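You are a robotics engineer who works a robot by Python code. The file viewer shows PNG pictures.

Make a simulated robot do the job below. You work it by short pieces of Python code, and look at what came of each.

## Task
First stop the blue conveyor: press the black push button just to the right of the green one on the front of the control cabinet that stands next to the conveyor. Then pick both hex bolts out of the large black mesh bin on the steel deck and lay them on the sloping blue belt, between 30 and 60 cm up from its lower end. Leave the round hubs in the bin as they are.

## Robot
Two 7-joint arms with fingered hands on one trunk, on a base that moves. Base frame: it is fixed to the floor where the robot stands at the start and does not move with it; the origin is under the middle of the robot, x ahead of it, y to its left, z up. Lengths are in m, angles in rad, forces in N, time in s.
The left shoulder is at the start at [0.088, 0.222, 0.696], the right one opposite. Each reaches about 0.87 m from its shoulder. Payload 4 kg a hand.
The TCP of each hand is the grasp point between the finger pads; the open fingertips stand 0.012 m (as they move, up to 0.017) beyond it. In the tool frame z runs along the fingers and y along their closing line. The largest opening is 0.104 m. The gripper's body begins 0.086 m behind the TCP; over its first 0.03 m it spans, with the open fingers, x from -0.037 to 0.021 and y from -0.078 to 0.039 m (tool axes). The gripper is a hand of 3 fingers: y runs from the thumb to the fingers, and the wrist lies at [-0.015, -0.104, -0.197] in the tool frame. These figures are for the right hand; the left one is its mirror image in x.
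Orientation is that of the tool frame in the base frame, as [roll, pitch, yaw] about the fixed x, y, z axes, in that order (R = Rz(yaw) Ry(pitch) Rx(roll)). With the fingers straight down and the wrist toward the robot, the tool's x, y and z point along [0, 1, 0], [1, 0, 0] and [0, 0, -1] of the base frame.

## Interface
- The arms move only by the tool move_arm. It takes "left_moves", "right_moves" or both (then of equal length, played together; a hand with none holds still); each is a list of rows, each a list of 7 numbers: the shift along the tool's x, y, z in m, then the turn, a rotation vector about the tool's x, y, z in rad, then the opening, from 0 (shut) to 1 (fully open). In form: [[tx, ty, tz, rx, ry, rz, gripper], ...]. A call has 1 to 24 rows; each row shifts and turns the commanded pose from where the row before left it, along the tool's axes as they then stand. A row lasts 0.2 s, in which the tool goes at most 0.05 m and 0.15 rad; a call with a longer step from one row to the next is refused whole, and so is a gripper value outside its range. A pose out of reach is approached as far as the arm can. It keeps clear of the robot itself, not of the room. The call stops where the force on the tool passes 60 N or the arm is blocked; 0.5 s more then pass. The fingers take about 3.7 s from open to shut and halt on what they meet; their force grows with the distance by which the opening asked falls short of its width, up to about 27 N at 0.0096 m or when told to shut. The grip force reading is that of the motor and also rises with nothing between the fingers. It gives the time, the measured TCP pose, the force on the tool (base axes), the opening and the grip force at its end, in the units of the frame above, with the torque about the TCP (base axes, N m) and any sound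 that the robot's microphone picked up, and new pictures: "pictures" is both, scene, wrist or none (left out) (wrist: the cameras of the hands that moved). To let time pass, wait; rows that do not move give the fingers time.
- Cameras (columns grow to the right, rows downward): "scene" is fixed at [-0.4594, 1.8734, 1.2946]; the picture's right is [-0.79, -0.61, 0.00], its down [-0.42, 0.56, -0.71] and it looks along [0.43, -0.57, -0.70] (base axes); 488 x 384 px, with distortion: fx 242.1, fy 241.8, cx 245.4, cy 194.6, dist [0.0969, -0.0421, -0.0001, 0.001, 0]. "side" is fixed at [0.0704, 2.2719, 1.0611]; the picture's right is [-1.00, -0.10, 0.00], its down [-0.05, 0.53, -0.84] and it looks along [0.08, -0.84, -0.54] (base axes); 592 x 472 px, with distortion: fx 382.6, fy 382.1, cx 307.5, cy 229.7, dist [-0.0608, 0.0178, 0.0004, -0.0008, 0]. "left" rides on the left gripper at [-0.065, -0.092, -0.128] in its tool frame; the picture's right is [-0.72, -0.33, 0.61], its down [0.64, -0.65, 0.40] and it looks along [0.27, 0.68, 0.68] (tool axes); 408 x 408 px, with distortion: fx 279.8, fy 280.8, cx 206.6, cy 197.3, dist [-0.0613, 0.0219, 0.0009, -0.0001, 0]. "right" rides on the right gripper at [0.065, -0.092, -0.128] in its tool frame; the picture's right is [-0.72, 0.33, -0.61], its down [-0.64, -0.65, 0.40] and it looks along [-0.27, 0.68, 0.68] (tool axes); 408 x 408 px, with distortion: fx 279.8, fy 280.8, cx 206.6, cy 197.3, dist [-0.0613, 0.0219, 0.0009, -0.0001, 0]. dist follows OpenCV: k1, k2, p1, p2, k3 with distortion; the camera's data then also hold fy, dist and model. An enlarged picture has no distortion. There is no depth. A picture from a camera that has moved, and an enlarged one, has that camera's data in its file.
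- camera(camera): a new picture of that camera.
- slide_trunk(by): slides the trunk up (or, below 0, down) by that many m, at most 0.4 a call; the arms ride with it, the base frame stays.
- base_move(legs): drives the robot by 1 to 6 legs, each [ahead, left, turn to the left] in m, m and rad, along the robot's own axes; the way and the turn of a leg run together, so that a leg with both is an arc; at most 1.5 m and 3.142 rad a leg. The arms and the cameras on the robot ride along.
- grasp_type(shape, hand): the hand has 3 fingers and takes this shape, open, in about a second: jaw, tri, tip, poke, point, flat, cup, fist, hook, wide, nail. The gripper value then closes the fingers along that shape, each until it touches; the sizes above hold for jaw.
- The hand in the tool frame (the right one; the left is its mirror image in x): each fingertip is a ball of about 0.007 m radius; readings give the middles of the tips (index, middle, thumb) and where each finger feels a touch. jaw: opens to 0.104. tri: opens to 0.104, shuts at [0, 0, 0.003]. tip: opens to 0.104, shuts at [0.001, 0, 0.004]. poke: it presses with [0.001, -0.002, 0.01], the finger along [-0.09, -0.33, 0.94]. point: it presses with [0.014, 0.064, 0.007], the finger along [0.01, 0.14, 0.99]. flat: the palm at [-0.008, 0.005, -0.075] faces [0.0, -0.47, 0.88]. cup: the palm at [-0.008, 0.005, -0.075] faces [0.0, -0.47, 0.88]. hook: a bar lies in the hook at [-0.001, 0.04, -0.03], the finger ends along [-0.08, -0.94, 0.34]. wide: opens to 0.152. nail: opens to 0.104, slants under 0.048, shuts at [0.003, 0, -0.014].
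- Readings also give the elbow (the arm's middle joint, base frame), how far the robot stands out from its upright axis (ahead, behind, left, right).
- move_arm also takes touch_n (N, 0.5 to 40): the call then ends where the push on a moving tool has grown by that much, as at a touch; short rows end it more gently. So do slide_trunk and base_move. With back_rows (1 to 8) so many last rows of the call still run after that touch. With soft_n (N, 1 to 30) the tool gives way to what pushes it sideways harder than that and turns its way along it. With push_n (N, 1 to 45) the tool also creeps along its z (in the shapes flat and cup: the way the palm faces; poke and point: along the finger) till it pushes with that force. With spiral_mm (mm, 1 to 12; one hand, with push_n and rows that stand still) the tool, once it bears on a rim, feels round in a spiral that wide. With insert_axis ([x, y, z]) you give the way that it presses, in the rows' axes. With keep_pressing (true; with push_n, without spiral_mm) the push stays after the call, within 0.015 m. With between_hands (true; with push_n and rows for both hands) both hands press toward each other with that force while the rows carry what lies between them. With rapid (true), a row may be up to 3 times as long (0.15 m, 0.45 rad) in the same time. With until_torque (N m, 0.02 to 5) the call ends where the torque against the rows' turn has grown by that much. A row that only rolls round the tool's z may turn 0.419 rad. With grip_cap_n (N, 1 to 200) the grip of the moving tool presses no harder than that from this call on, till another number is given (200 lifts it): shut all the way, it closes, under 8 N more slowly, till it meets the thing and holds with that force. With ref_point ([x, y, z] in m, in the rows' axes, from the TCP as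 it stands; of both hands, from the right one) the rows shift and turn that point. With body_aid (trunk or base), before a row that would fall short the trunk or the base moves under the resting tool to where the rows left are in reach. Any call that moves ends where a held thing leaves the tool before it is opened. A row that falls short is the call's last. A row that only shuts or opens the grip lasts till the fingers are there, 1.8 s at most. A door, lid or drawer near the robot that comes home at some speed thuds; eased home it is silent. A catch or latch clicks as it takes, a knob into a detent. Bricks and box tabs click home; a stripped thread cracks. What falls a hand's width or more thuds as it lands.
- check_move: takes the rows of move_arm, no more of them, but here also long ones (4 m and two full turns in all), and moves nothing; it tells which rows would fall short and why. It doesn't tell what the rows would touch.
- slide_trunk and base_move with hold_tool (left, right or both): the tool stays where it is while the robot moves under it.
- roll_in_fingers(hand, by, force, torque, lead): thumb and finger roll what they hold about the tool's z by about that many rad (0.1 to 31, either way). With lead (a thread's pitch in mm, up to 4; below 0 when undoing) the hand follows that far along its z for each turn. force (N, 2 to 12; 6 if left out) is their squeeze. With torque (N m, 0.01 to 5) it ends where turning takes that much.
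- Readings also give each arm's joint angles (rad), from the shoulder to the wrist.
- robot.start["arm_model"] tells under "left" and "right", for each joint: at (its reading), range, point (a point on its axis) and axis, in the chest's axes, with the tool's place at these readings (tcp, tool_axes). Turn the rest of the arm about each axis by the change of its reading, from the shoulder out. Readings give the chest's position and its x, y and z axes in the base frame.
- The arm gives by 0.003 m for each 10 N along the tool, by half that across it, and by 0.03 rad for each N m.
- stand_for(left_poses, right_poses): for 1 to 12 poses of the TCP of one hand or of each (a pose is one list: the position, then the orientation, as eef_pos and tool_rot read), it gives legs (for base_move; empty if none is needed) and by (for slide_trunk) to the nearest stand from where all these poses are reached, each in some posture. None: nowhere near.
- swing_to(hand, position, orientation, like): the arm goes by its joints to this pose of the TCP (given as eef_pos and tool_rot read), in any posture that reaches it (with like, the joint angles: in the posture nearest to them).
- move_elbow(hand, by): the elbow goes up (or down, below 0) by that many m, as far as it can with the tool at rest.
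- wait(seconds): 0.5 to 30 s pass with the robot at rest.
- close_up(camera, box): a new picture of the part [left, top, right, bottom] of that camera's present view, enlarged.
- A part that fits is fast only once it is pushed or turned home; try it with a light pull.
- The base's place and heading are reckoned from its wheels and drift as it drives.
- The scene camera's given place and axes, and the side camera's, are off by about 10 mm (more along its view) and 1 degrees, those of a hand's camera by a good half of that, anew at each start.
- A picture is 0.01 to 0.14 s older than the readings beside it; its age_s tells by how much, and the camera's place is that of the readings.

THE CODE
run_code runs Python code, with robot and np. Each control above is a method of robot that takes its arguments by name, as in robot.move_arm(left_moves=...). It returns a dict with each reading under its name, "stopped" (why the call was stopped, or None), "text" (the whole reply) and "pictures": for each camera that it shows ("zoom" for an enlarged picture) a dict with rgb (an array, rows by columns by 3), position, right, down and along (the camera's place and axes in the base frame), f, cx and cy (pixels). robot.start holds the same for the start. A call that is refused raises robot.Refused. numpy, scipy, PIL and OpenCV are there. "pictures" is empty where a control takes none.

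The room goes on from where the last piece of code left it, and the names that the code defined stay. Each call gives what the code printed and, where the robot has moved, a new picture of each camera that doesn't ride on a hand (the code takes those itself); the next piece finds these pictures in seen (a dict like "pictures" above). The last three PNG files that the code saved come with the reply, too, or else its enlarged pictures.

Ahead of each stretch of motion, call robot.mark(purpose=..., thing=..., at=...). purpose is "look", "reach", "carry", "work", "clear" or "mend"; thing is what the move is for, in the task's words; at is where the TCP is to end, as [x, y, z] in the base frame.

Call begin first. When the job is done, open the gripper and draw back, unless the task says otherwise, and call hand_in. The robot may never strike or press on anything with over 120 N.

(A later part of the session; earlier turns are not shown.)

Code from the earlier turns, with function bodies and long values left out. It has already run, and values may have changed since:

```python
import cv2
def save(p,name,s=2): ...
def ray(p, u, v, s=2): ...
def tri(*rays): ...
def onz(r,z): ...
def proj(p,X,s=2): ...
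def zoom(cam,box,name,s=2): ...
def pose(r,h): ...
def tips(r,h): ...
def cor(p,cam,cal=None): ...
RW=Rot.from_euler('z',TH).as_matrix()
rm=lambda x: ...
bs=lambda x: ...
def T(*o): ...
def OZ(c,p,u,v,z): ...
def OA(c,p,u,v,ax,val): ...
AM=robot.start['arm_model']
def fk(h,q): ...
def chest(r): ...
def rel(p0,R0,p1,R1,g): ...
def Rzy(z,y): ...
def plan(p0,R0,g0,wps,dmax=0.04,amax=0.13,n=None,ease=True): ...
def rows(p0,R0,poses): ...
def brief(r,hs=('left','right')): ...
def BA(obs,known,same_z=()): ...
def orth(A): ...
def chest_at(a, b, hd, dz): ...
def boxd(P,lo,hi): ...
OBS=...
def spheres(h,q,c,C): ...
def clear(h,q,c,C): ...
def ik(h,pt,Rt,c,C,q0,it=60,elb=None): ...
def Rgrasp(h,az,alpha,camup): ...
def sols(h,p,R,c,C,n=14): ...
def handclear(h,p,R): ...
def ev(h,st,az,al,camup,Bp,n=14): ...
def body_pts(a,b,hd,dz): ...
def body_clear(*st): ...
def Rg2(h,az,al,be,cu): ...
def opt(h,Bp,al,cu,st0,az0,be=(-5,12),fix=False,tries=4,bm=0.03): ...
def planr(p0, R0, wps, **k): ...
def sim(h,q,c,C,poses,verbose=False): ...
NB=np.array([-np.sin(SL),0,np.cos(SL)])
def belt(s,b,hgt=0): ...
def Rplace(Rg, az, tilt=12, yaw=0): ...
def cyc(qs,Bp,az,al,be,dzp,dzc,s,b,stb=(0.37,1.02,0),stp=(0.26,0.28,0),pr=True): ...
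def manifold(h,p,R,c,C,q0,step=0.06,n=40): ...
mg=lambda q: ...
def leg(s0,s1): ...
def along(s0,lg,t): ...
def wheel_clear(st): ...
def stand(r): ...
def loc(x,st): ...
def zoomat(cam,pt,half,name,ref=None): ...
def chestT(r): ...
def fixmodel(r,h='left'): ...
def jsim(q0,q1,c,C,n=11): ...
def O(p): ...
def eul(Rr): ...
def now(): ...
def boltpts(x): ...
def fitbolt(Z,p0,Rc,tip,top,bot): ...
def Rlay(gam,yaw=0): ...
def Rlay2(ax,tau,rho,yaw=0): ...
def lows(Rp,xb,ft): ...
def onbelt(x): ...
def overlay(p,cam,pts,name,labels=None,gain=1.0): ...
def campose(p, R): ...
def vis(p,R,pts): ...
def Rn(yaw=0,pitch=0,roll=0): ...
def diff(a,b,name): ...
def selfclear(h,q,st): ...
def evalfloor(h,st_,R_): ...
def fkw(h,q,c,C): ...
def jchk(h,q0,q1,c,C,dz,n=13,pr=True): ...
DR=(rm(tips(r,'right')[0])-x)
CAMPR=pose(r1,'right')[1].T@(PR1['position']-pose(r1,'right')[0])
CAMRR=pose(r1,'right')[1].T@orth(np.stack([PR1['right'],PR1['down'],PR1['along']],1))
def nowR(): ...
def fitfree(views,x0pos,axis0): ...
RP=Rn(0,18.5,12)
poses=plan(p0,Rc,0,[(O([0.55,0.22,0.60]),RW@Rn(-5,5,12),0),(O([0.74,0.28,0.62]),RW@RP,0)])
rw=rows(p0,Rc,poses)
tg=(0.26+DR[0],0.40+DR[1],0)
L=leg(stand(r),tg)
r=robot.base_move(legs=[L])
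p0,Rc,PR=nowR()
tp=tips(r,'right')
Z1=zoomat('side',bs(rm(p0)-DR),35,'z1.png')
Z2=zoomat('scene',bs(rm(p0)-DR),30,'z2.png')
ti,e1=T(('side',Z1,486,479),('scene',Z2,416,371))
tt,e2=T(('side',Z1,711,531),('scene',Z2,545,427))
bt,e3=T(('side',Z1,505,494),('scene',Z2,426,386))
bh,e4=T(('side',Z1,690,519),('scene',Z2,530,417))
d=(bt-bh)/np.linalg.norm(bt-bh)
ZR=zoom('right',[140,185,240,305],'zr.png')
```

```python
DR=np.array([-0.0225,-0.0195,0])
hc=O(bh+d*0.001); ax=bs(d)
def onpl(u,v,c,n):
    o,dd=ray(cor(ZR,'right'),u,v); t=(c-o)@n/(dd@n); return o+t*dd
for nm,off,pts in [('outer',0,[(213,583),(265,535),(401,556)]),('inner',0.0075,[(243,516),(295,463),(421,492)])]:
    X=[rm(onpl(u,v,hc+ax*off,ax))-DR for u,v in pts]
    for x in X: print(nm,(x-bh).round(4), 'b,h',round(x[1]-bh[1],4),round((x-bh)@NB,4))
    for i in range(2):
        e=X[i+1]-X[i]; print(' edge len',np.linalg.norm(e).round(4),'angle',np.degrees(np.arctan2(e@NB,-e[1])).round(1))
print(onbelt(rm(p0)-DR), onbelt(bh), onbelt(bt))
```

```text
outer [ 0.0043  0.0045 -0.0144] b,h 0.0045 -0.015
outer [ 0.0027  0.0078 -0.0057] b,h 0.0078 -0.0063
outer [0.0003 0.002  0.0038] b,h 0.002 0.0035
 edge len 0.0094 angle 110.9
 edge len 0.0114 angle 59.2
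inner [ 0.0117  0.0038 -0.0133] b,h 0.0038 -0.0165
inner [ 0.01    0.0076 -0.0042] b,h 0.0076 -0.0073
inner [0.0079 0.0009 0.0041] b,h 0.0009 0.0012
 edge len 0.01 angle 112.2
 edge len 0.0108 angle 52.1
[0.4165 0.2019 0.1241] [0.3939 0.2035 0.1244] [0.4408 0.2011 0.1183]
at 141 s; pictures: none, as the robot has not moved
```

```python
RP=Rn(0,20,15)
Rb=RP@(RW.T@Rc).T
d2=Rb@d; print('bolt yaw',np.degrees(np.arctan2(d2[1],d2[0])),'elev',np.degrees(np.arcsin(d2[2])))
poses=plan(p0,Rc,0,[(O(belt(0.45,0.195,0.025)),RW@RP,0)],n=5)
rw=rows(p0,Rc,poses); print(robot.check_move(right_moves=rw)['text'])
c,C=chestT(r); print(sim('right',np.array(r['right_joint angles']),c,C,[(rm(p)-DR,RW.T@R) for p,R,g in poses]))
r=robot.move_arm(right_moves=rw); brief(r,('right',))
p0,Rc,PR=nowR(); print(onbelt(rm(p0)-DR)); save(PR,'right.png')
Z1=zoomat('side',bs(rm(p0)-DR),25,'z1.png'); Z2=zoomat('scene',bs(rm(p0)-DR),20,'z2.png')
```

```text
bolt yaw -2.3308721534073404 elev 13.387339570713035
every row is in reach
right fingertips at the last pose, as now bent (base frame): [[0.86, 0.623, 0.544], [0.812, 0.607, 0.593], [0.811, 0.599, 0.526]]
(array([ 0.6961,  0.2155, -0.2324,  1.0143, -0.2574, -0.7815,  0.4824]), (0.049, 'conv11', 'knuck'), array([0.5637, 0.1566, 0.6926]), np.float64(5.14919317602653e-05))
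t 142.7 stopped None base [0.0342, 0.457, 0.457] trunk [-0.326, 0.614]
right room [1.019  0.1747 0.5369] F [-0.2, -0.9, -0.8] w 0.0406 9.3 elbow [0.5478 0.1388 0.6946] q [0.714, 0.206, -0.229, 0.946, -0.269, -0.74, 0.492]
[0.4496 0.1939 0.0251]
at 143 s; pictures: scene, side, right.png, z1.png, z2.png
```

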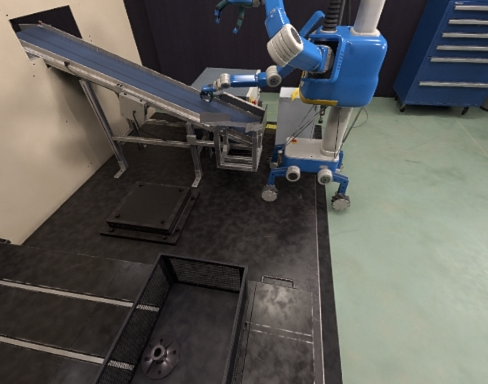

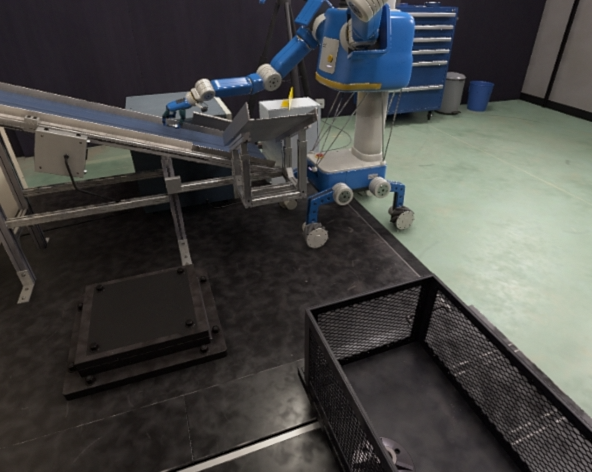

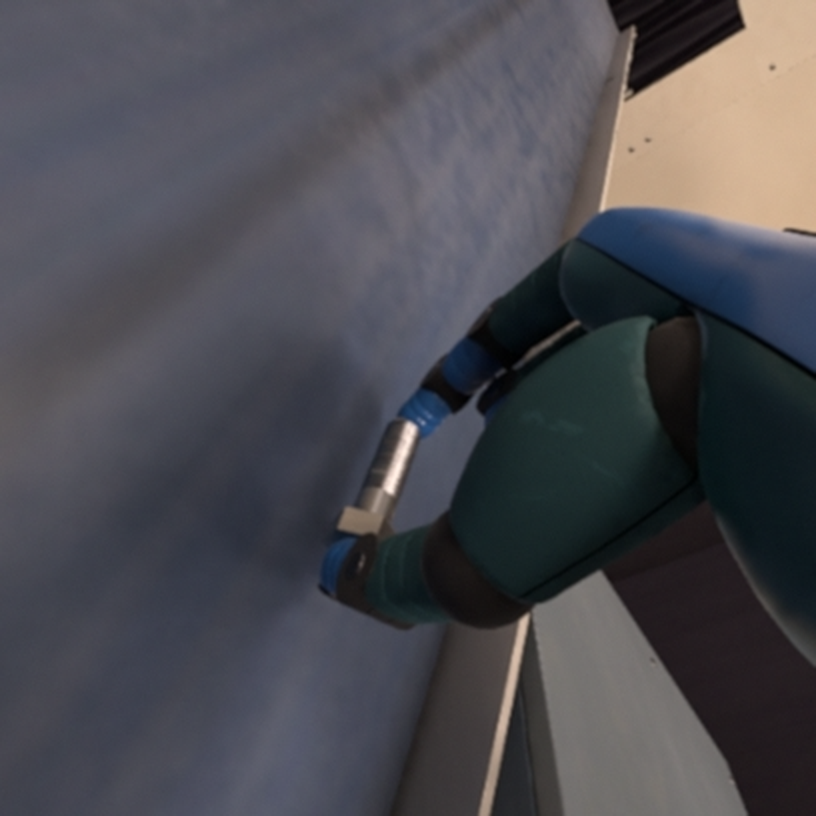

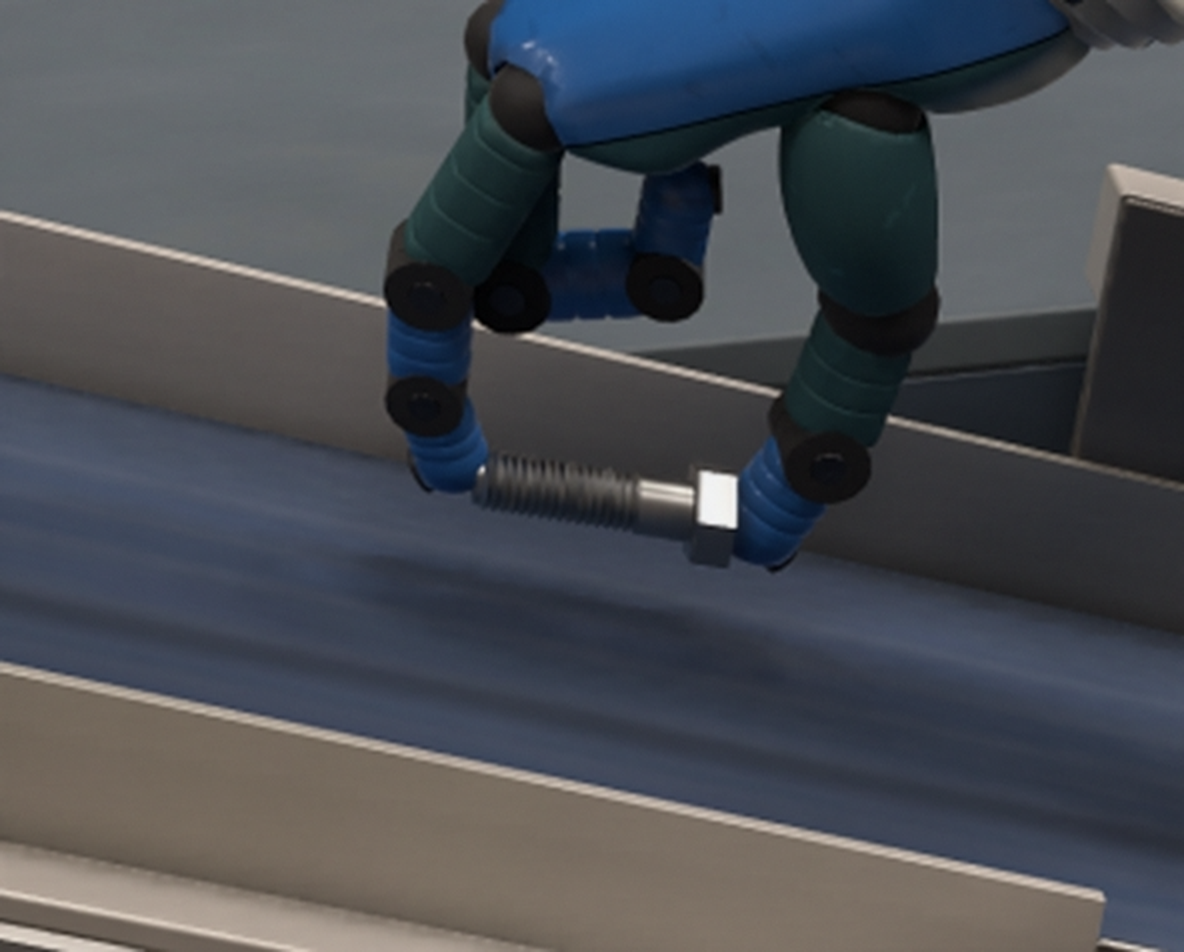

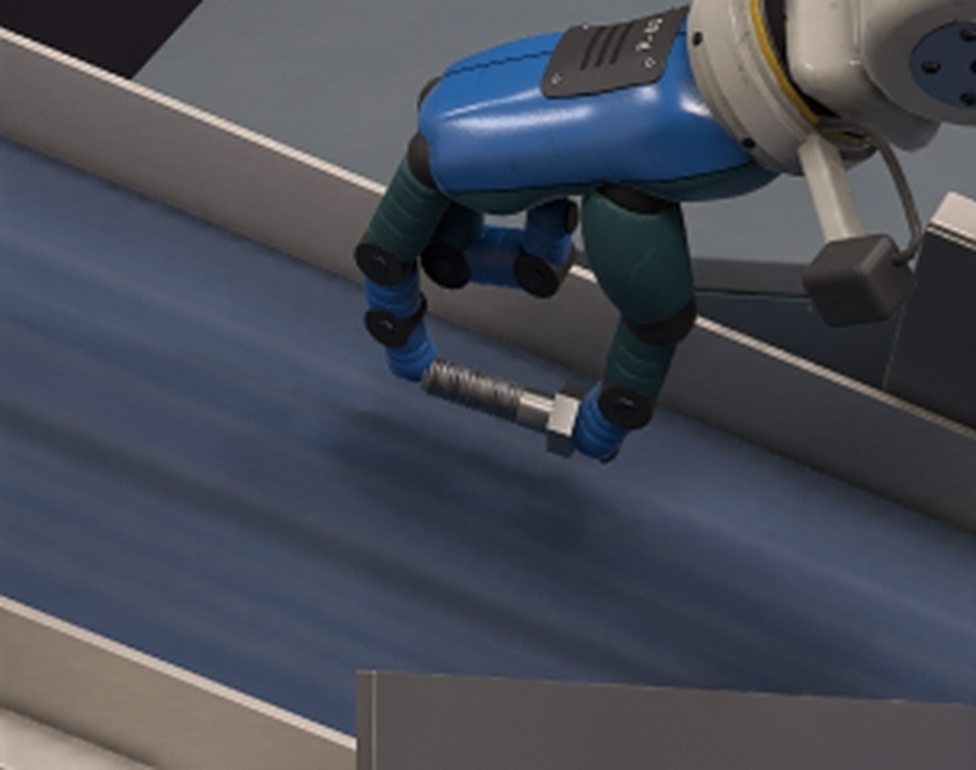

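```python
s_,b_,h_=onbelt(rm(p0)-DR)
poses=[(O(belt(s_,b_,h)),RW@RP,0) for h in [0.021,0.017,0.015,0.0135,0.0122,0.011,0.010,0.009]]
r=robot.move_arm(right_moves=rows(p0,Rc,poses),touch_n=2.5); print(r['text'])
p0,Rc,PR=nowR(); print(onbelt(rm(p0)-DR), [onbelt(rm(t)-DR) for t in tips(r,'right')])
ZR=zoom('right',[140,185,240,305],'zr.png')
Z1=zoomat('side',bs(rm(p0)-DR),25,'z1.png'); Z2=zoomat('scene',bs(rm(p0)-DR),20,'z2.png')
```

```text
t: 145.0
left_eef_pos: [0.3766, 0.8715, 1.0535]
left_tool_rot: [2.653, 0.0, 2.19]
left_force: [0.5, -0.9, -0.1]
left_moment: [0.01, 0.0, 0.02]
left_grip_width: 0.0663
left_gripper_force: 0.0
left_shape: jaw
left_fingertips: [[-0.0068, 0.0415, 0.0047], [0.0108, 0.0411, 0.0035], [-0.0008, -0.0411, 0.0033]]
left_joint angles: [1.593, 1.466, -0.707, 2.241, 1.185, -1.667, 1.222]
left_elbow: [0.0316, 0.9953, 1.0395]
right_eef_pos: [0.8393, 0.6116, 0.5256]
right_tool_rot: [2.786, 0.245, 1.938]
right_force: [-0.8, -0.4, 0.9]
right_moment: [0.0, 0.02, -0.01]
right_grip_width: 0.0406
right_gripper_force: 10.4
right_shape: tip
right_fingertips: [[-0.0005, 0.0277, 0.0034], [-0.0093, -0.0013, -0.0599], [0.0001, -0.0284, 0.0022]]
right_touch: [[0.0002, 0.0238, 0.0038], -, [-0.0008, -0.0237, 0.0044]]
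right_joint angles: [0.747, 0.192, -0.225, 0.853, -0.295, -0.698, 0.522]
right_elbow: [0.4331, 0.379, 0.701]
right joints allow a turn about the tool's z of: [0.873, -1.222]
trunk travel left (down, up): [-0.326, 0.614]
robot x, y, heading: [0.0341, 0.457, 0.457]
stands out: [0.827, 0.324, 0.553, 0.316]
chest position: [0.0229, 0.4525, 0.915]
chest axes: [[0.8965, 0.4427, 0.0162], [-0.4427, 0.8967, -0.0008], [-0.0149, -0.0064, 0.9999]]
stopped in row 8 (right hand): the force on the tool changed by as much as was asked; the commanded pose now lies on the row's line, as far along as the tool got
[0.4498 0.193  0.0129] [array([0.4789, 0.1908, 0.0083]), array([0.4496, 0.1989, 0.0716]), array([0.4228, 0.192 , 0.009 ])]
at 145 s; pictures: scene, side, zr.png, z1.png, z2.png
```

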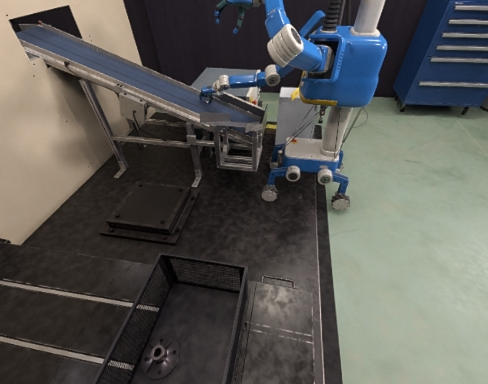

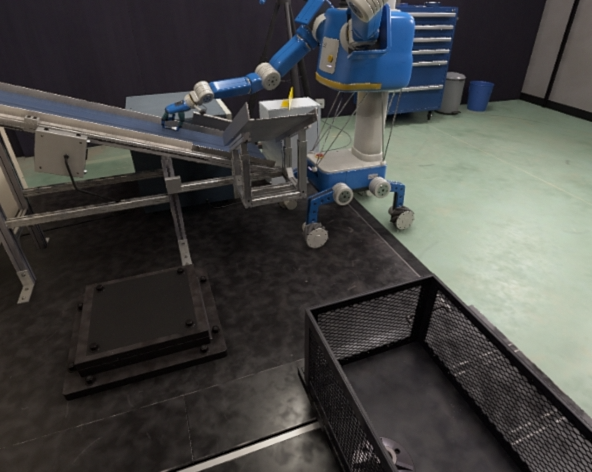

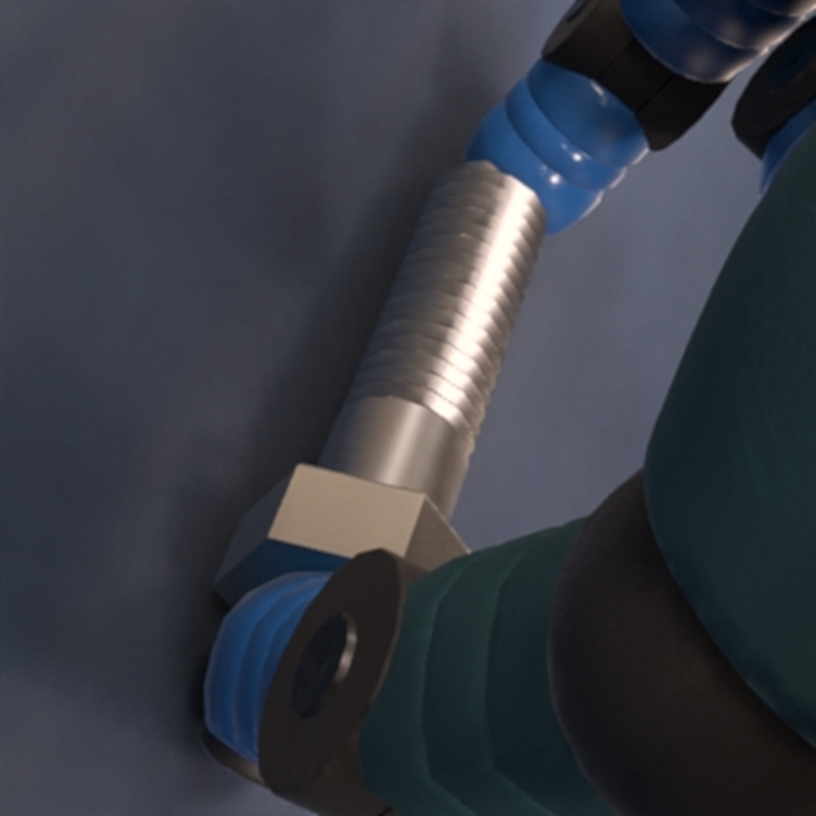

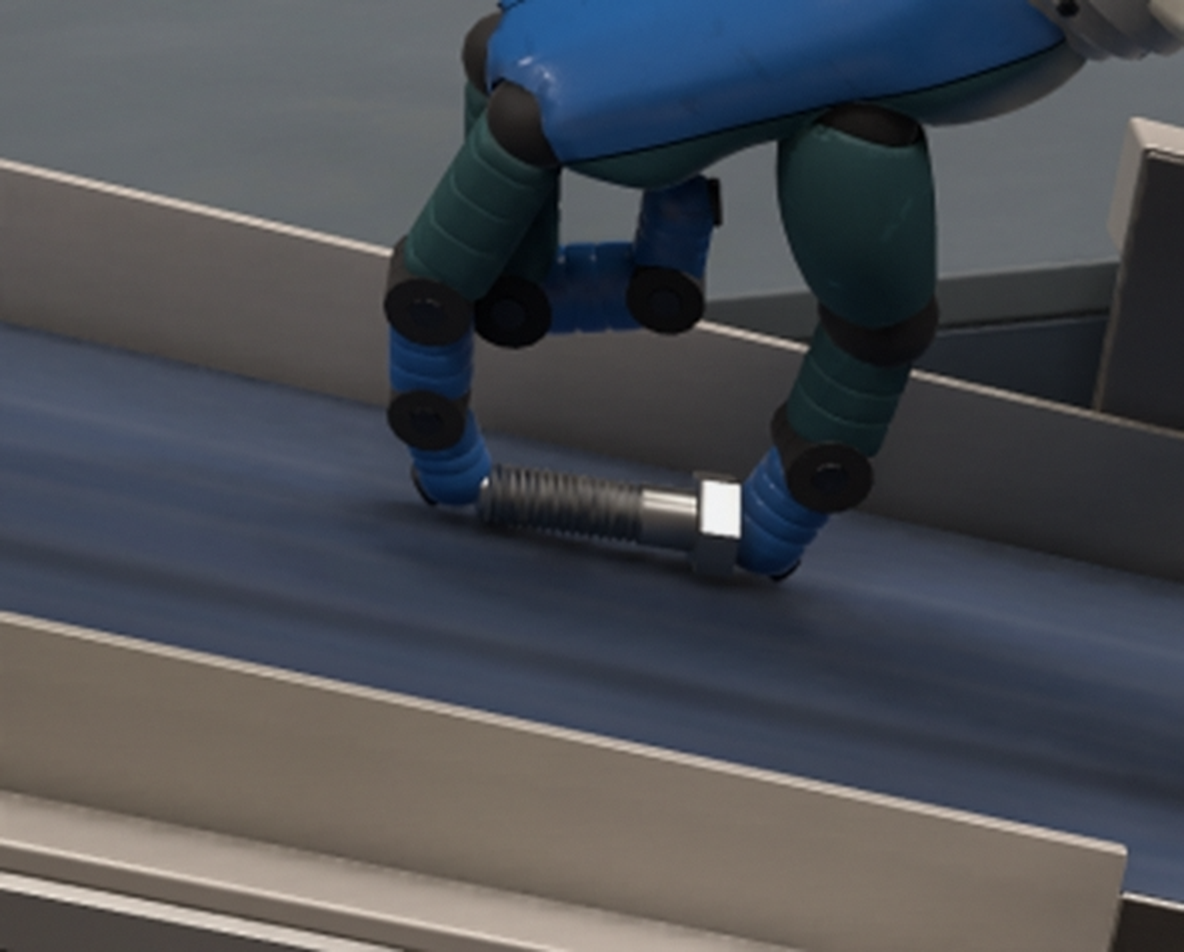

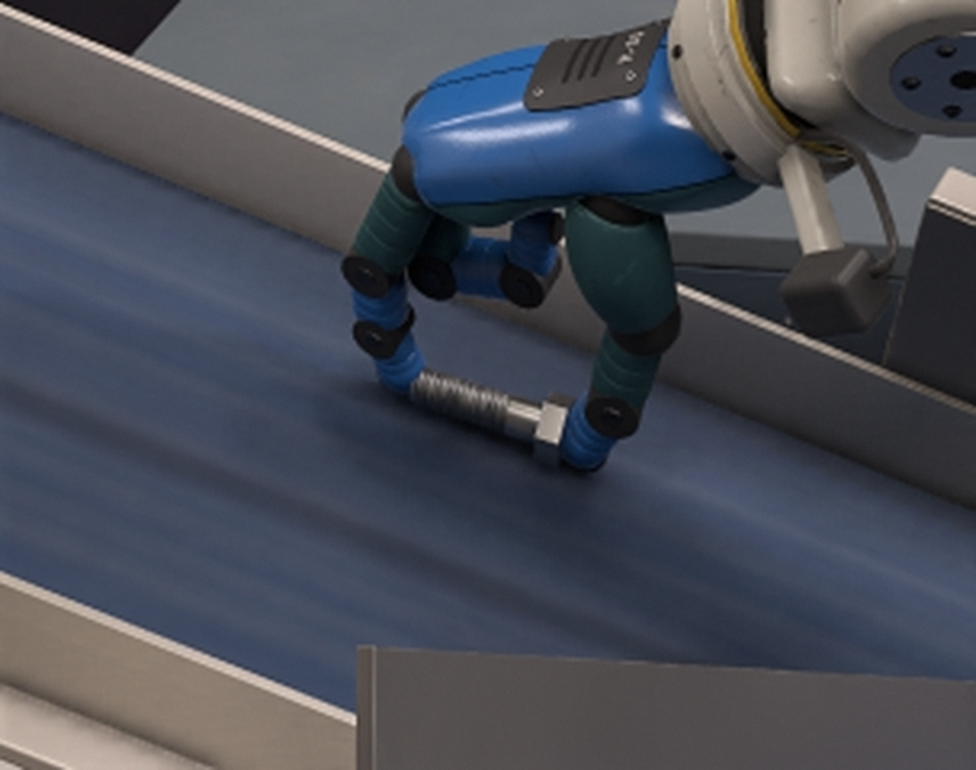

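```python
robot.mark(purpose='clear',thing='hex bolt',at=[float(x) for x in O(belt(0.43,0.195,0.10))])
r=robot.move_arm(right_moves=[[0,0,0,0,0,0,g] for g in [0.38,0.42,0.46,0.50,0.56,0.62]]); brief(r,('right',)); print([l for l in r['text'].split('\n')[-3:]])
p0,Rc,PR=nowR(); print(onbelt(rm(p0)-DR))
ZR=zoom('right',[130,175,250,315],'zr.png')
Z1=zoomat('side',bs(rm(p0)-DR),25,'z1.png'); Z2=zoomat('scene',bs(rm(p0)-DR),20,'z2.png')
```

```text
t 146.9 stopped None base [0.0341, 0.457, 0.457] trunk [-0.326, 0.614]
right room [1.0241 0.1727 0.5254] F [-0.8, -0.4, 0.6] w 0.0661 0.1 elbow [0.5567 0.1459 0.701 ] q [0.747, 0.192, -0.225, 0.853, -0.297, -0.698, 0.524]
['stands out: [0.835, 0.324, 0.553, 0.316]', 'chest position: [0.0231, 0.4526, 0.915]', 'chest axes: [[0.8965, 0.4427, 0.0159], [-0.4427, 0.8967, -0.0008], [-0.0146, -0.0064, 0.9999]]']
[0.4499 0.1928 0.0125]
at 147 s; pictures: scene, side, zr.png, z1.png, z2.png
```

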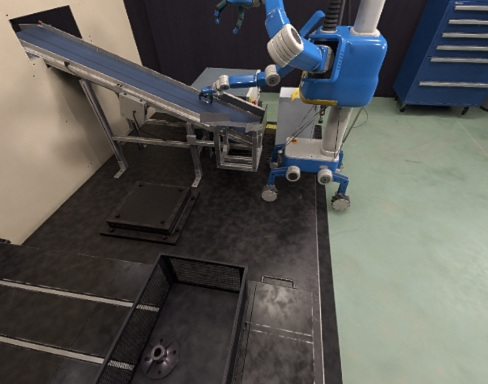

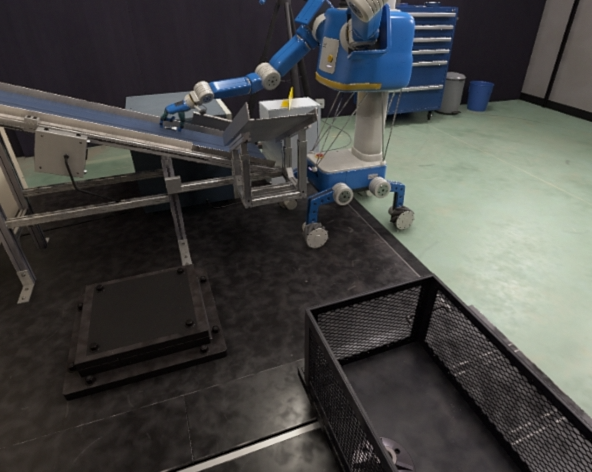

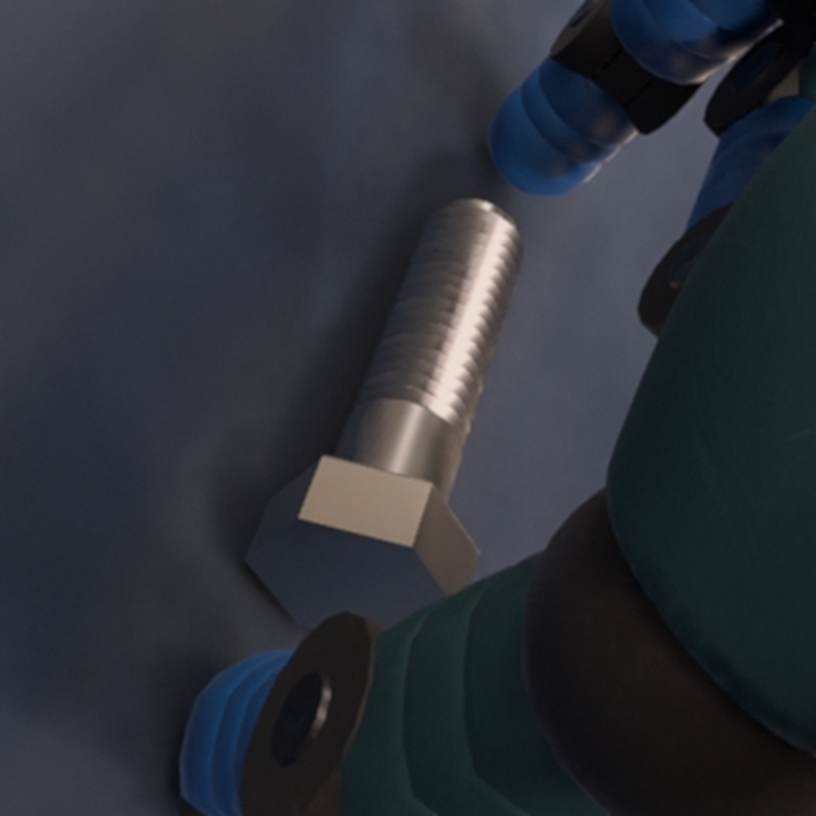

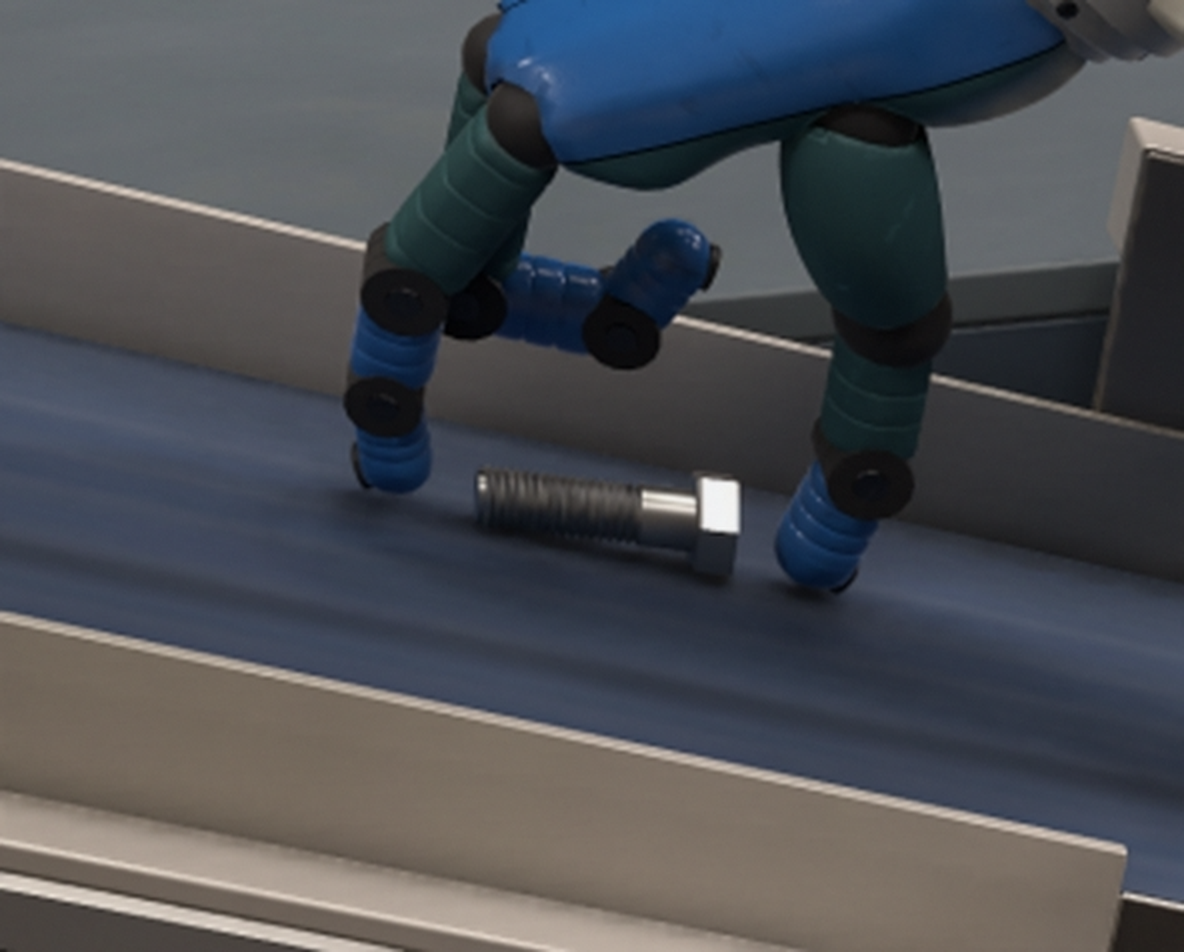

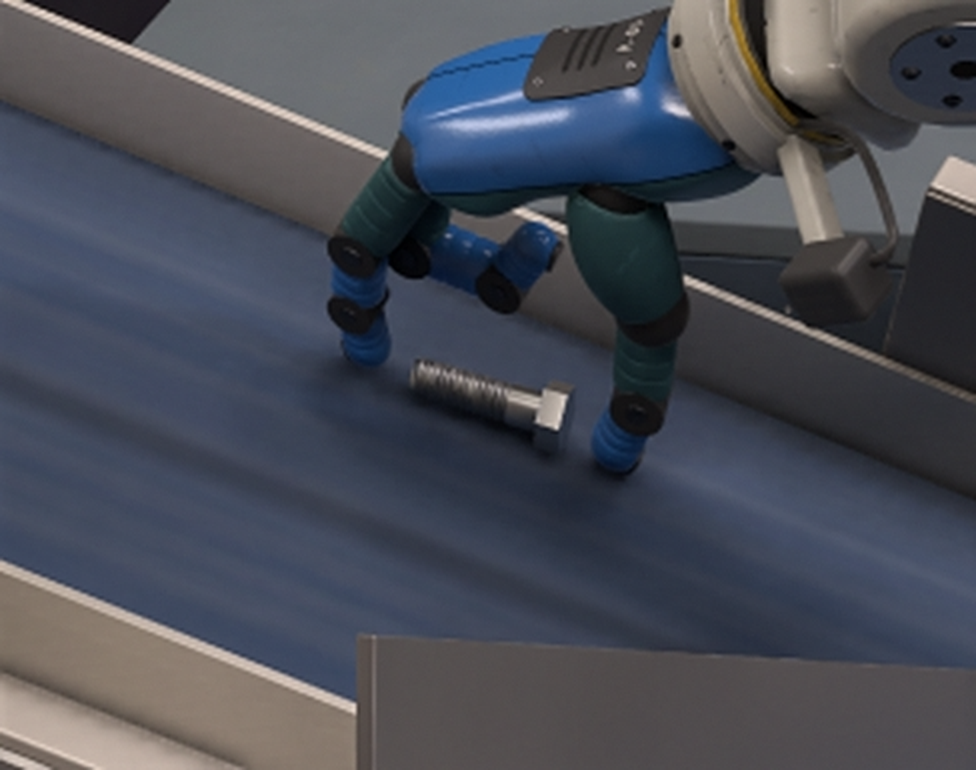

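```python
from matplotlib.path import Path as MP
```

```text
Traceback (most recent call last):
  File "code93", line 1, in <module>
    from matplotlib.path import Path as MP
ModuleNotFoundError: No module named 'matplotlib'
at 147 s; pictures: none, as the robot has not moved
```

```python
print(AM['right']['range'], CAMRR, CAMPR)
save(PR,'right.png')
```

```text
[[-1.15192, 2.96706], [-0.40143, 2.56563], [-2.56563, 2.56563], [0.03491, 2.51327], [-2.86234, 2.86234], [-2.00713, 2.00713], [-3.00197, 3.00197]] [[-0.7202 -0.6398 -0.2684]
 [ 0.3258 -0.6533  0.6834]
 [-0.6126  0.4047  0.6789]] [ 0.065  -0.0918 -0.1284]
at 147 s; pictures: right.png
```

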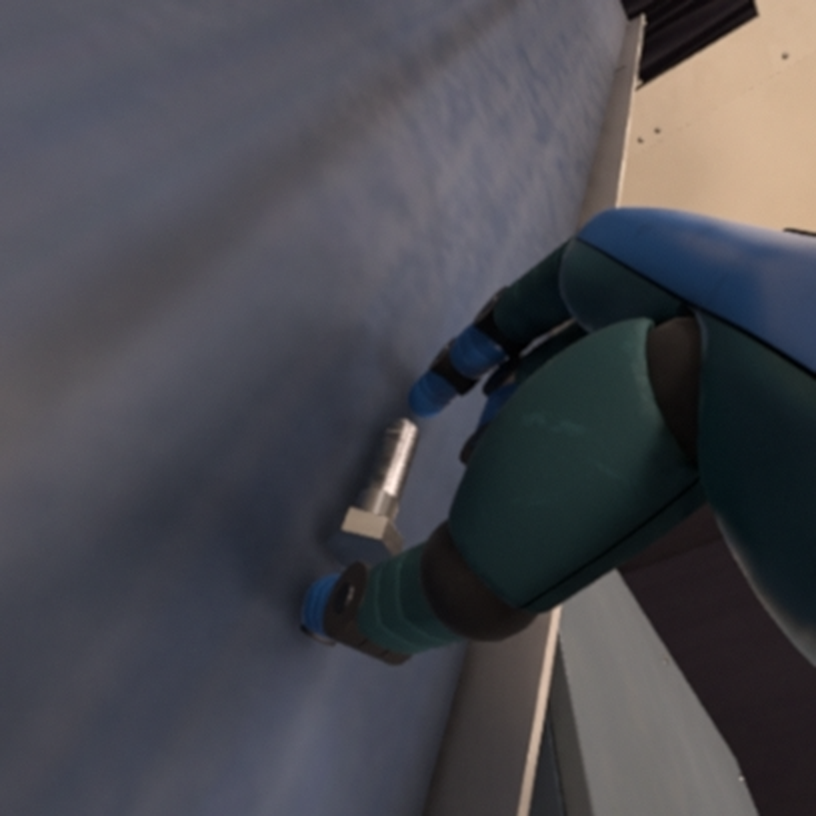

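```python
MASKR=np.array([(830,235),(620,200),(570,238),(490,290),(435,350),(400,400),(420,430),(475,400),(445,510),(400,550),(320,565),(295,610),(310,650),(400,675),(490,650),(560,615),(690,510),(735,610),(830,700)],np.float32)
def camR(p,R):
    Rc_=R@CAMRR; return p+R@CAMPR,Rc_
def occl(o,X):
    D=X-o; out=np.zeros(len(X),bool)
    with np.errstate(all='ignore'):
        t=(0.456+0.49*(o[1]-0.33)-o[2])/(D[:,2]-0.49*D[:,1]); Y=o+t[:,None]*D
        out|=(t>0)&(t<1)&(Y[:,0]>0.645)&(Y[:,0]<0.836)&(Y[:,1]>0.328)
        t=(0.83-o[0])/D[:,0]; Y=o+t[:,None]*D; hz=Y[:,2]-(0.456+0.49*(Y[:,1]-0.33))
        out|=(t>0)&(t<1)&(Y[:,1]>0.313)&(hz>0)&(hz<0.07)
        t=(0.105-o[1])/D[:,1]; Y=o+t[:,None]*D
        out|=(t>0)&(t<1)&(Y[:,0]<0.93)&(Y[:,2]<0.565-0.354*(0.93-Y[:,0]))
        t=(0.60-o[0])/D[:,0]; Y=o+t[:,None]*D
        out|=(t>0)&(t<1)&(Y[:,1]>0.075)&(Y[:,2]<0.49)
    return out
def visR(p,R,X):
    o,Q=camR(p,R); c_=(X-o)@Q; u=(c_[:,0]/c_[:,2]*275+206.6)*2; v=(c_[:,1]/c_[:,2]*275+197.3)*2
    ok=(c_[:,2]>0.02)&(u>15)&(u<800)&(v>15)&(v<800)&~occl(o,X)
    return np.array([k and cv2.pointPolygonTest(MASKR,(float(a),float(b)),False)<0 for k,a,b in zip(ok,u,v)])
OBS.pop('sidepl',None)
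for i,a in enumerate(np.arange(0.6,0.93,0.033)): OBS[f'sp{i}']=([a,0.08,0.3],[a+0.033,0.105,0.562-0.354*(0.93-a-0.033)])
SS=np.arange(0.0,0.29,0.02); STR=np.array([belt(s,0.408,0.008) for s in SS])
TIPL=np.array([[0,0.045,0.004],[0,-0.045,0.004],[0,0.055,-0.04]])
def tipcl(p,R): 
    tp=p+TIPL@R.T; return min((round(float(boxd(tp,*v).min())-0.01,3),k,'tips') for k,v in OBS.items())
import itertools,time
c,C=chestT(r); qR=np.array(r['right_joint angles']); cand=[]
t0=time.time()
for yaw,pit,rol in itertools.product([30,45,60,75,90],[0,15,30,45],[-45,-30,-15,0,15]):
    R=Rn(yaw,pit,rol)
    for a,b,z in itertools.product([0.68,0.74,0.8,0.86,0.92],[0.06,0.12,0.18,0.24],[0.48,0.52,0.56,0.6]):
        p=np.array([a,b,z]); v=visR(p,R,STR)
        if v.sum()>=8: cand.append((int(v.sum()),yaw,pit,rol,a,b,z,''.join('#' if k else '.' for k in v)))
print(len(cand),time.time()-t0)
cand.sort(key=lambda x:-x[0]); n=0
for cd in cand:
    p=np.array(cd[4:7]); R=Rn(*cd[1:4])
    if tipcl(p,R)[0]<0.025: continue
    q,e=ik('right',p,R,c,C,qR)
    if e>1e-3: continue
    cl,el=clear('right',q,c,C)
    if cl[0]>0.025:
        print(cd,cl,tipcl(p,R),q.round(2),camR(p,R)[0].round(3)); n+=1
        if n>25: break
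    if time.time()-t0>100: break
```

```text
1000 0.7882099151611328
(10, 90, 45, 15, 0.68, 0.06, 0.52, '.##########....') (0.027, 'cab', 'flange') (0.029, 'cab', 'tips') [ 0.66  1.28 -1.63  1.15  0.3   1.44  0.43] [ 0.584 -0.081  0.531]
(9, 60, 30, -45, 0.8, 0.12, 0.6, '######......###') (0.057, 'cab', 'wrist') (0.039, 'cab', 'tips') [ 0.95  0.73 -1.25  0.28 -0.24  1.87  1.7 ] [ 0.765 -0.03   0.672]
(9, 75, 45, -15, 0.68, 0.06, 0.56, '#########......') (0.027, 'cab', 'wrist') (0.039, 'cab', 'tips') [ 0.26  1.08 -0.56  1.06 -0.46  1.62  1.3 ] [ 0.609 -0.091  0.595]
(9, 90, 15, 15, 0.86, 0.06, 0.6, '######......###') (0.087, 'sp9', 'knuck') (0.04, 'cab', 'tips') [ 0.56  0.74  0.01  1.03  1.61 -1.61 -1.74] [ 0.764 -0.056  0.68 ]
(9, 90, 30, -15, 0.8, 0.12, 0.6, '######......###') (0.097, 'sp8', 'palm') (0.035, 'cab', 'tips') [ 0.97  0.92 -1.26  0.68 -0.41  1.7   1.33] [ 0.77  -0.03   0.676]
(9, 90, 30, 0, 0.74, 0.06, 0.6, '#######......##') (0.104, 'cab', 'knuck') (0.029, 'cab', 'tips') [ 0.62  1.28 -0.97  1.18 -0.42  1.43  1.18] [ 0.675 -0.084  0.665]
(9, 90, 30, 0, 0.8, 0.06, 0.6, '#######......##') (0.104, 'cab', 'knuck') (0.029, 'cab', 'tips') [ 0.72  1.04 -0.81  0.82 -0.63  1.61  1.25] [ 0.735 -0.084  0.665]
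(9, 90, 30, 15, 0.68, 0.06, 0.52, '.#########.....') (0.032, 'sign', 'fore') (0.029, 'cab', 'tips') [-0.04  0.75  0.13  1.38  1.95 -1.56 -1.89] [ 0.584 -0.073  0.567]
(9, 90, 45, 0, 0.68, 0.06, 0.56, '#########......') (0.032, 'cab', 'wrist') (0.03, 'cab', 'tips') [ 0.3   1.11 -0.64  1.08 -0.44  1.64  1.09] [ 0.615 -0.096  0.586]
(9, 90, 45, 15, 0.68, 0.06, 0.56, '.#########.....') (0.055, 'cab', 'flange') (0.029, 'cab', 'tips') [ 0.75  1.39 -1.69  1.29  0.33  1.41  0.45] [ 0.584 -0.081  0.571]
(8, 60, 30, -30, 0.8, 0.06, 0.6, '######.......##') (0.085, 'cab', 'flange') (0.029, 'cab', 'tips') [ 0.83  1.02 -1.14  0.65 -0.28  1.6   1.59] [ 0.731 -0.075  0.678]
(8, 75, 15, 0, 0.68, 0.06, 0.52, '########.......') (0.036, 'cab', 'knuck') (0.027, 'sp3', 'tips') [-0.04  0.77  0.14  1.58  1.67 -1.49 -1.43] [ 0.586 -0.041  0.62 ]
(8, 75, 30, -30, 0.68, 0.06, 0.56, '########.......') (0.045, 'cab', 'flange') (0.042, 'cab', 'tips') [ 0.45  1.07 -0.7   1.01 -0.65  1.71  1.57] [ 0.648 -0.088  0.638]
(8, 75, 30, -30, 0.8, 0.12, 0.6, '#####.......###') (0.085, 'cab', 'flange') (0.037, 'cab', 'tips') [ 0.93  0.84 -1.16  0.53 -0.43  1.77  1.55] [ 0.768 -0.028  0.678]
(8, 75, 30, -15, 0.68, 0.06, 0.56, '########.......') (0.027, 'sign', 'elbow') (0.041, 'cab', 'tips') [ 0.14  0.72  0.18  1.27  1.87 -1.82 -1.4 ] [ 0.613 -0.077  0.636]
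(8, 75, 30, -15, 0.8, 0.06, 0.6, '######.......##') (0.099, 'cab', 'flange') (0.029, 'cab', 'tips') [ 0.78  1.04 -0.97  0.76 -0.49  1.59  1.44] [ 0.733 -0.077  0.676]
(8, 75, 30, 0, 0.68, 0.06, 0.56, '########.......') (0.041, 'sign', 'elbow') (0.04, 'cab', 'tips') [-0.04  0.72  0.25  1.49  1.88 -1.59 -1.5 ] [ 0.58  -0.062  0.625]
(8, 75, 45, -15, 0.68, 0.12, 0.56, '########.......') (0.027, 'cab', 'wrist') (0.033, 'sp3', 'tips') [ 0.23  1.09 -0.61  1.28 -0.43  1.43  1.32] [ 0.609 -0.031  0.595]
(8, 90, 15, 15, 0.68, 0.06, 0.52, '########.......') (0.047, 'cab', 'knuck') (0.029, 'cab', 'tips') [-0.09  0.82  0.09  1.6   1.76 -1.42 -1.77] [ 0.584 -0.056  0.6  ]
(8, 90, 15, 15, 0.8, 0.06, 0.6, '######.......##') (0.047, 'sign', 'elbow') (0.04, 'cab', 'tips') [ 0.36  0.66  0.23  1.33  1.51 -1.72 -1.64] [ 0.704 -0.056  0.68 ]
(8, 90, 15, 15, 0.92, 0.06, 0.6, '.#####......###') (0.066, 'sp10', 'knuck') (0.025, 'sp10', 'tips') [ 0.91  0.58  0.36  0.5   1.09 -1.71 -2.  ] [ 0.824 -0.056  0.68 ]
(8, 90, 30, -15, 0.68, 0.06, 0.56, '########.......') (0.059, 'cab', 'flange') (0.031, 'cab', 'tips') [ 0.45  1.12 -0.7   1.11 -0.7   1.68  1.37] [ 0.65  -0.09   0.636]
(8, 90, 30, 0, 0.68, 0.06, 0.56, '########.......') (0.069, 'cab', 'flange') (0.03, 'cab', 'tips') [ 0.52  1.38 -1.1   1.34 -0.31  1.32  1.01] [ 0.615 -0.084  0.625]
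(8, 90, 30, 0, 0.74, 0.18, 0.52, '########.......') (0.028, 'cab', 'flange') (0.028, 'sp4', 'tips') [ 0.57  1.09 -1.    1.31 -0.53  1.13  1.21] [0.675 0.036 0.585]
(8, 90, 30, 0, 0.8, 0.12, 0.6, '######.......##') (0.105, 'sp7', 'knuck') (0.035, 'cab', 'tips') [ 0.61  0.99 -0.62  1.06 -0.77  1.48  1.41] [ 0.735 -0.024  0.665]
(8, 90, 30, 0, 0.8, 0.18, 0.56, '######.......##') (0.056, 'sign', 'elbow') (0.029, 'sp6', 'tips') [ 0.46  0.54  0.01  1.12  1.68 -1.69 -1.56] [0.735 0.036 0.625]
at 147 s; pictures: none, as the robot has not moved
```

```python
def simR(r,poses,h='right',pr=True):
    c,C=chestT(r); q=np.array(r[h+'_joint angles']); w=(9,)
    for p,R,g in poses:
        pt=rm(p)-DR; Rr=RW.T@R
        q,e=ik(h,pt,Rr,c,C,q); cl,el=clear(h,q,c,C); ct=tipcl(pt,Rr)
        if pr: print(pt.round(3),q.round(2),round(e,4),cl,ct,el.round(2))
    return q
wps=[(O(belt(0.449,0.194,0.06)),RW@RP,0.62),(O([0.95,0.18,0.655]),RW@Rn(25,25,5),0.62),(O([0.79,0.11,0.61]),RW@Rn(80,30,-10),0.62)]
poses=plan(p0,Rc,0.62,wps)
simR(r,poses); rw=rows(p0,Rc,poses); print(robot.check_move(right_moves=rw)['text'])
print(''.join('#' if k else '.' for k in visR(np.array([0.79,0.11,0.61]),Rn(80,30,-10),STR)))
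print([onbelt(rm(p)-DR).round(3) for p,_,_ in poses[:4]])
```

```text
[1.038 0.194 0.547] [ 0.69  0.22 -0.22  1.05 -0.25 -0.81  0.46] 0.0001 (0.058, 'conv11', 'knuck') (0.018, 'conv12', 'tips') [0.56 0.16 0.69]
[1.024 0.194 0.579] [ 0.64  0.26 -0.21  1.23 -0.15 -0.9   0.37] 0.0001 (0.094, 'conv11', 'knuck') (0.051, 'conv9', 'tips') [0.55 0.14 0.68]
[1.006 0.192 0.607] [ 0.58  0.33 -0.2   1.4   0.07 -0.92  0.22] 0.0001 (0.099, 'sign', 'elbow') (0.072, 'sp10', 'tips') [0.53 0.11 0.68]
[0.987 0.189 0.632] [ 0.53  0.42 -0.18  1.53  0.29 -0.93  0.09] 0.0001 (0.077, 'sign', 'elbow') (0.072, 'sp10', 'tips') [0.52 0.08 0.68]
[0.967 0.184 0.649] [ 0.49  0.51 -0.16  1.61  0.52 -0.92 -0.02] 0.0 (0.059, 'sign', 'elbow') (0.075, 'sp10', 'tips') [0.51 0.05 0.68]
[0.948 0.179 0.655] [ 0.44  0.59 -0.15  1.64  0.76 -0.88 -0.16] 0.0 (0.048, 'sign', 'elbow') (0.074, 'sp10', 'tips') [0.49 0.03 0.69]
[0.929 0.174 0.655] [ 0.42  0.67 -0.14  1.64  1.02 -0.87 -0.33] 0.0 (0.05, 'sign', 'elbow') (0.073, 'sp10', 'tips') [0.48 0.01 0.7 ]
[0.91  0.168 0.654] [ 0.4   0.72 -0.13  1.61  1.25 -0.9  -0.51] 0.0001 (0.054, 'sign', 'elbow') (0.072, 'sp9', 'tips') [ 0.47 -0.01  0.71]
[0.892 0.162 0.653] [ 0.39  0.75 -0.1   1.57  1.46 -0.98 -0.7 ] 0.0001 (0.057, 'sign', 'elbow') (0.071, 'sp9', 'tips') [ 0.47 -0.02  0.71]
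[0.873 0.154 0.65 ] [ 0.39  0.77 -0.08  1.51  1.61 -1.08 -0.86] 0.0001 (0.059, 'sign', 'elbow') (0.07, 'sp8', 'tips') [ 0.47 -0.02  0.72]
[0.855 0.145 0.646] [ 0.39  0.77 -0.06  1.44  1.74 -1.21 -1.  ] 0.0001 (0.063, 'sign', 'elbow') (0.068, 'sp8', 'tips') [ 0.47 -0.02  0.72]
[0.836 0.136 0.639] [ 0.41  0.78 -0.05  1.35  1.83 -1.34 -1.12] 0.0001 (0.067, 'sign', 'elbow') (0.067, 'sp7', 'tips') [ 0.47 -0.02  0.72]
[0.818 0.126 0.63 ] [ 0.43  0.78 -0.06  1.25  1.9  -1.48 -1.24] 0.0 (0.073, 'sign', 'elbow') (0.061, 'sp7', 'tips') [ 0.48 -0.02  0.73]
[0.799 0.116 0.617] [ 0.46  0.78 -0.09  1.14  1.94 -1.62 -1.35] 0.0 (0.08, 'sign', 'elbow') (0.05, 'cab', 'tips') [ 0.49 -0.02  0.73]
[0.79 0.11 0.61] [ 0.48  0.78 -0.1   1.08  1.95 -1.69 -1.41] 0.0 (0.084, 'sign', 'elbow') (0.041, 'cab', 'tips') [ 0.49 -0.02  0.73]
every row is in reach
right fingertips at the last pose, as now bent (base frame): [[0.637, 0.46, 0.625], [0.671, 0.405, 0.645], [0.656, 0.394, 0.586]]
#####........##
[array([0.45 , 0.194, 0.034]), array([0.447, 0.194, 0.069]), array([0.44 , 0.192, 0.102]), array([0.43 , 0.188, 0.132])]
at 147 s; pictures: scene, side
```

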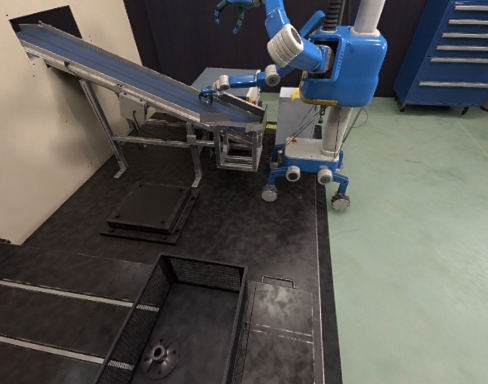

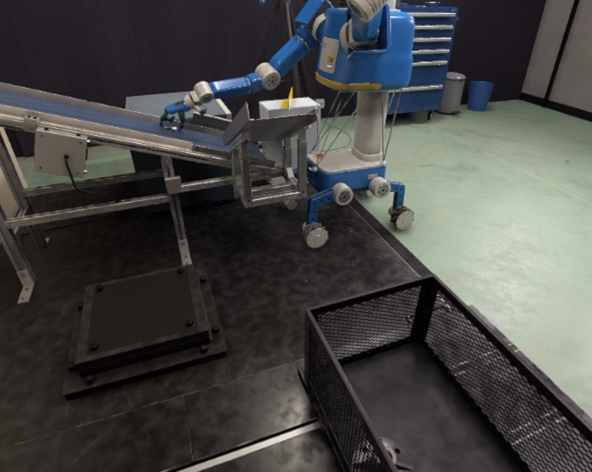

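```python
robot.mark(purpose='clear',thing='hex bolt',at=[float(x) for x in poses[3][0]])
r=robot.move_arm(right_moves=rw[:4]); brief(r,('right',))
el=rm(r['right_elbow'])-DR; print(el)
if r['stopped'] is None and el[2]>0.665:
    robot.mark(purpose='look',thing='the other hex bolt, which rolled down the belt',at=[float(x) for x in poses[-1][0]])
    r=robot.move_arm(right_moves=rw[4:]); brief(r,('right',))
p0,Rc,PR=nowR(); print(rm(p0)-DR); save(PR,'right.png')
Z1=zoomat('side',bs(belt(0.3,0.2,0.03)),70,'z1.png')
```

```text
t 148.1 stopped None base [0.0342, 0.457, 0.457] trunk [-0.326, 0.614]
right room [0.966  0.1712 0.6294] F [0.9, -0.4, 0.0] w 0.0662 0.1 elbow [0.5054 0.067  0.6775] q [0.546, 0.412, -0.197, 1.477, 0.281, -0.908, 0.098]
[0.5279 0.0865 0.6775]
t 150.8 stopped None base [0.0341, 0.457, 0.457] trunk [-0.326, 0.614]
right room [0.769  0.0916 0.609 ] F [-0.7, -0.3, -0.9] w 0.0662 0.0 elbow [ 0.4808 -0.0301  0.7264] q [0.501, 0.747, -0.091, 1.035, 1.915, -1.702, -1.428]
[0.7904 0.1105 0.6083]
at 151 s; pictures: scene, side, right.png, z1.png
```

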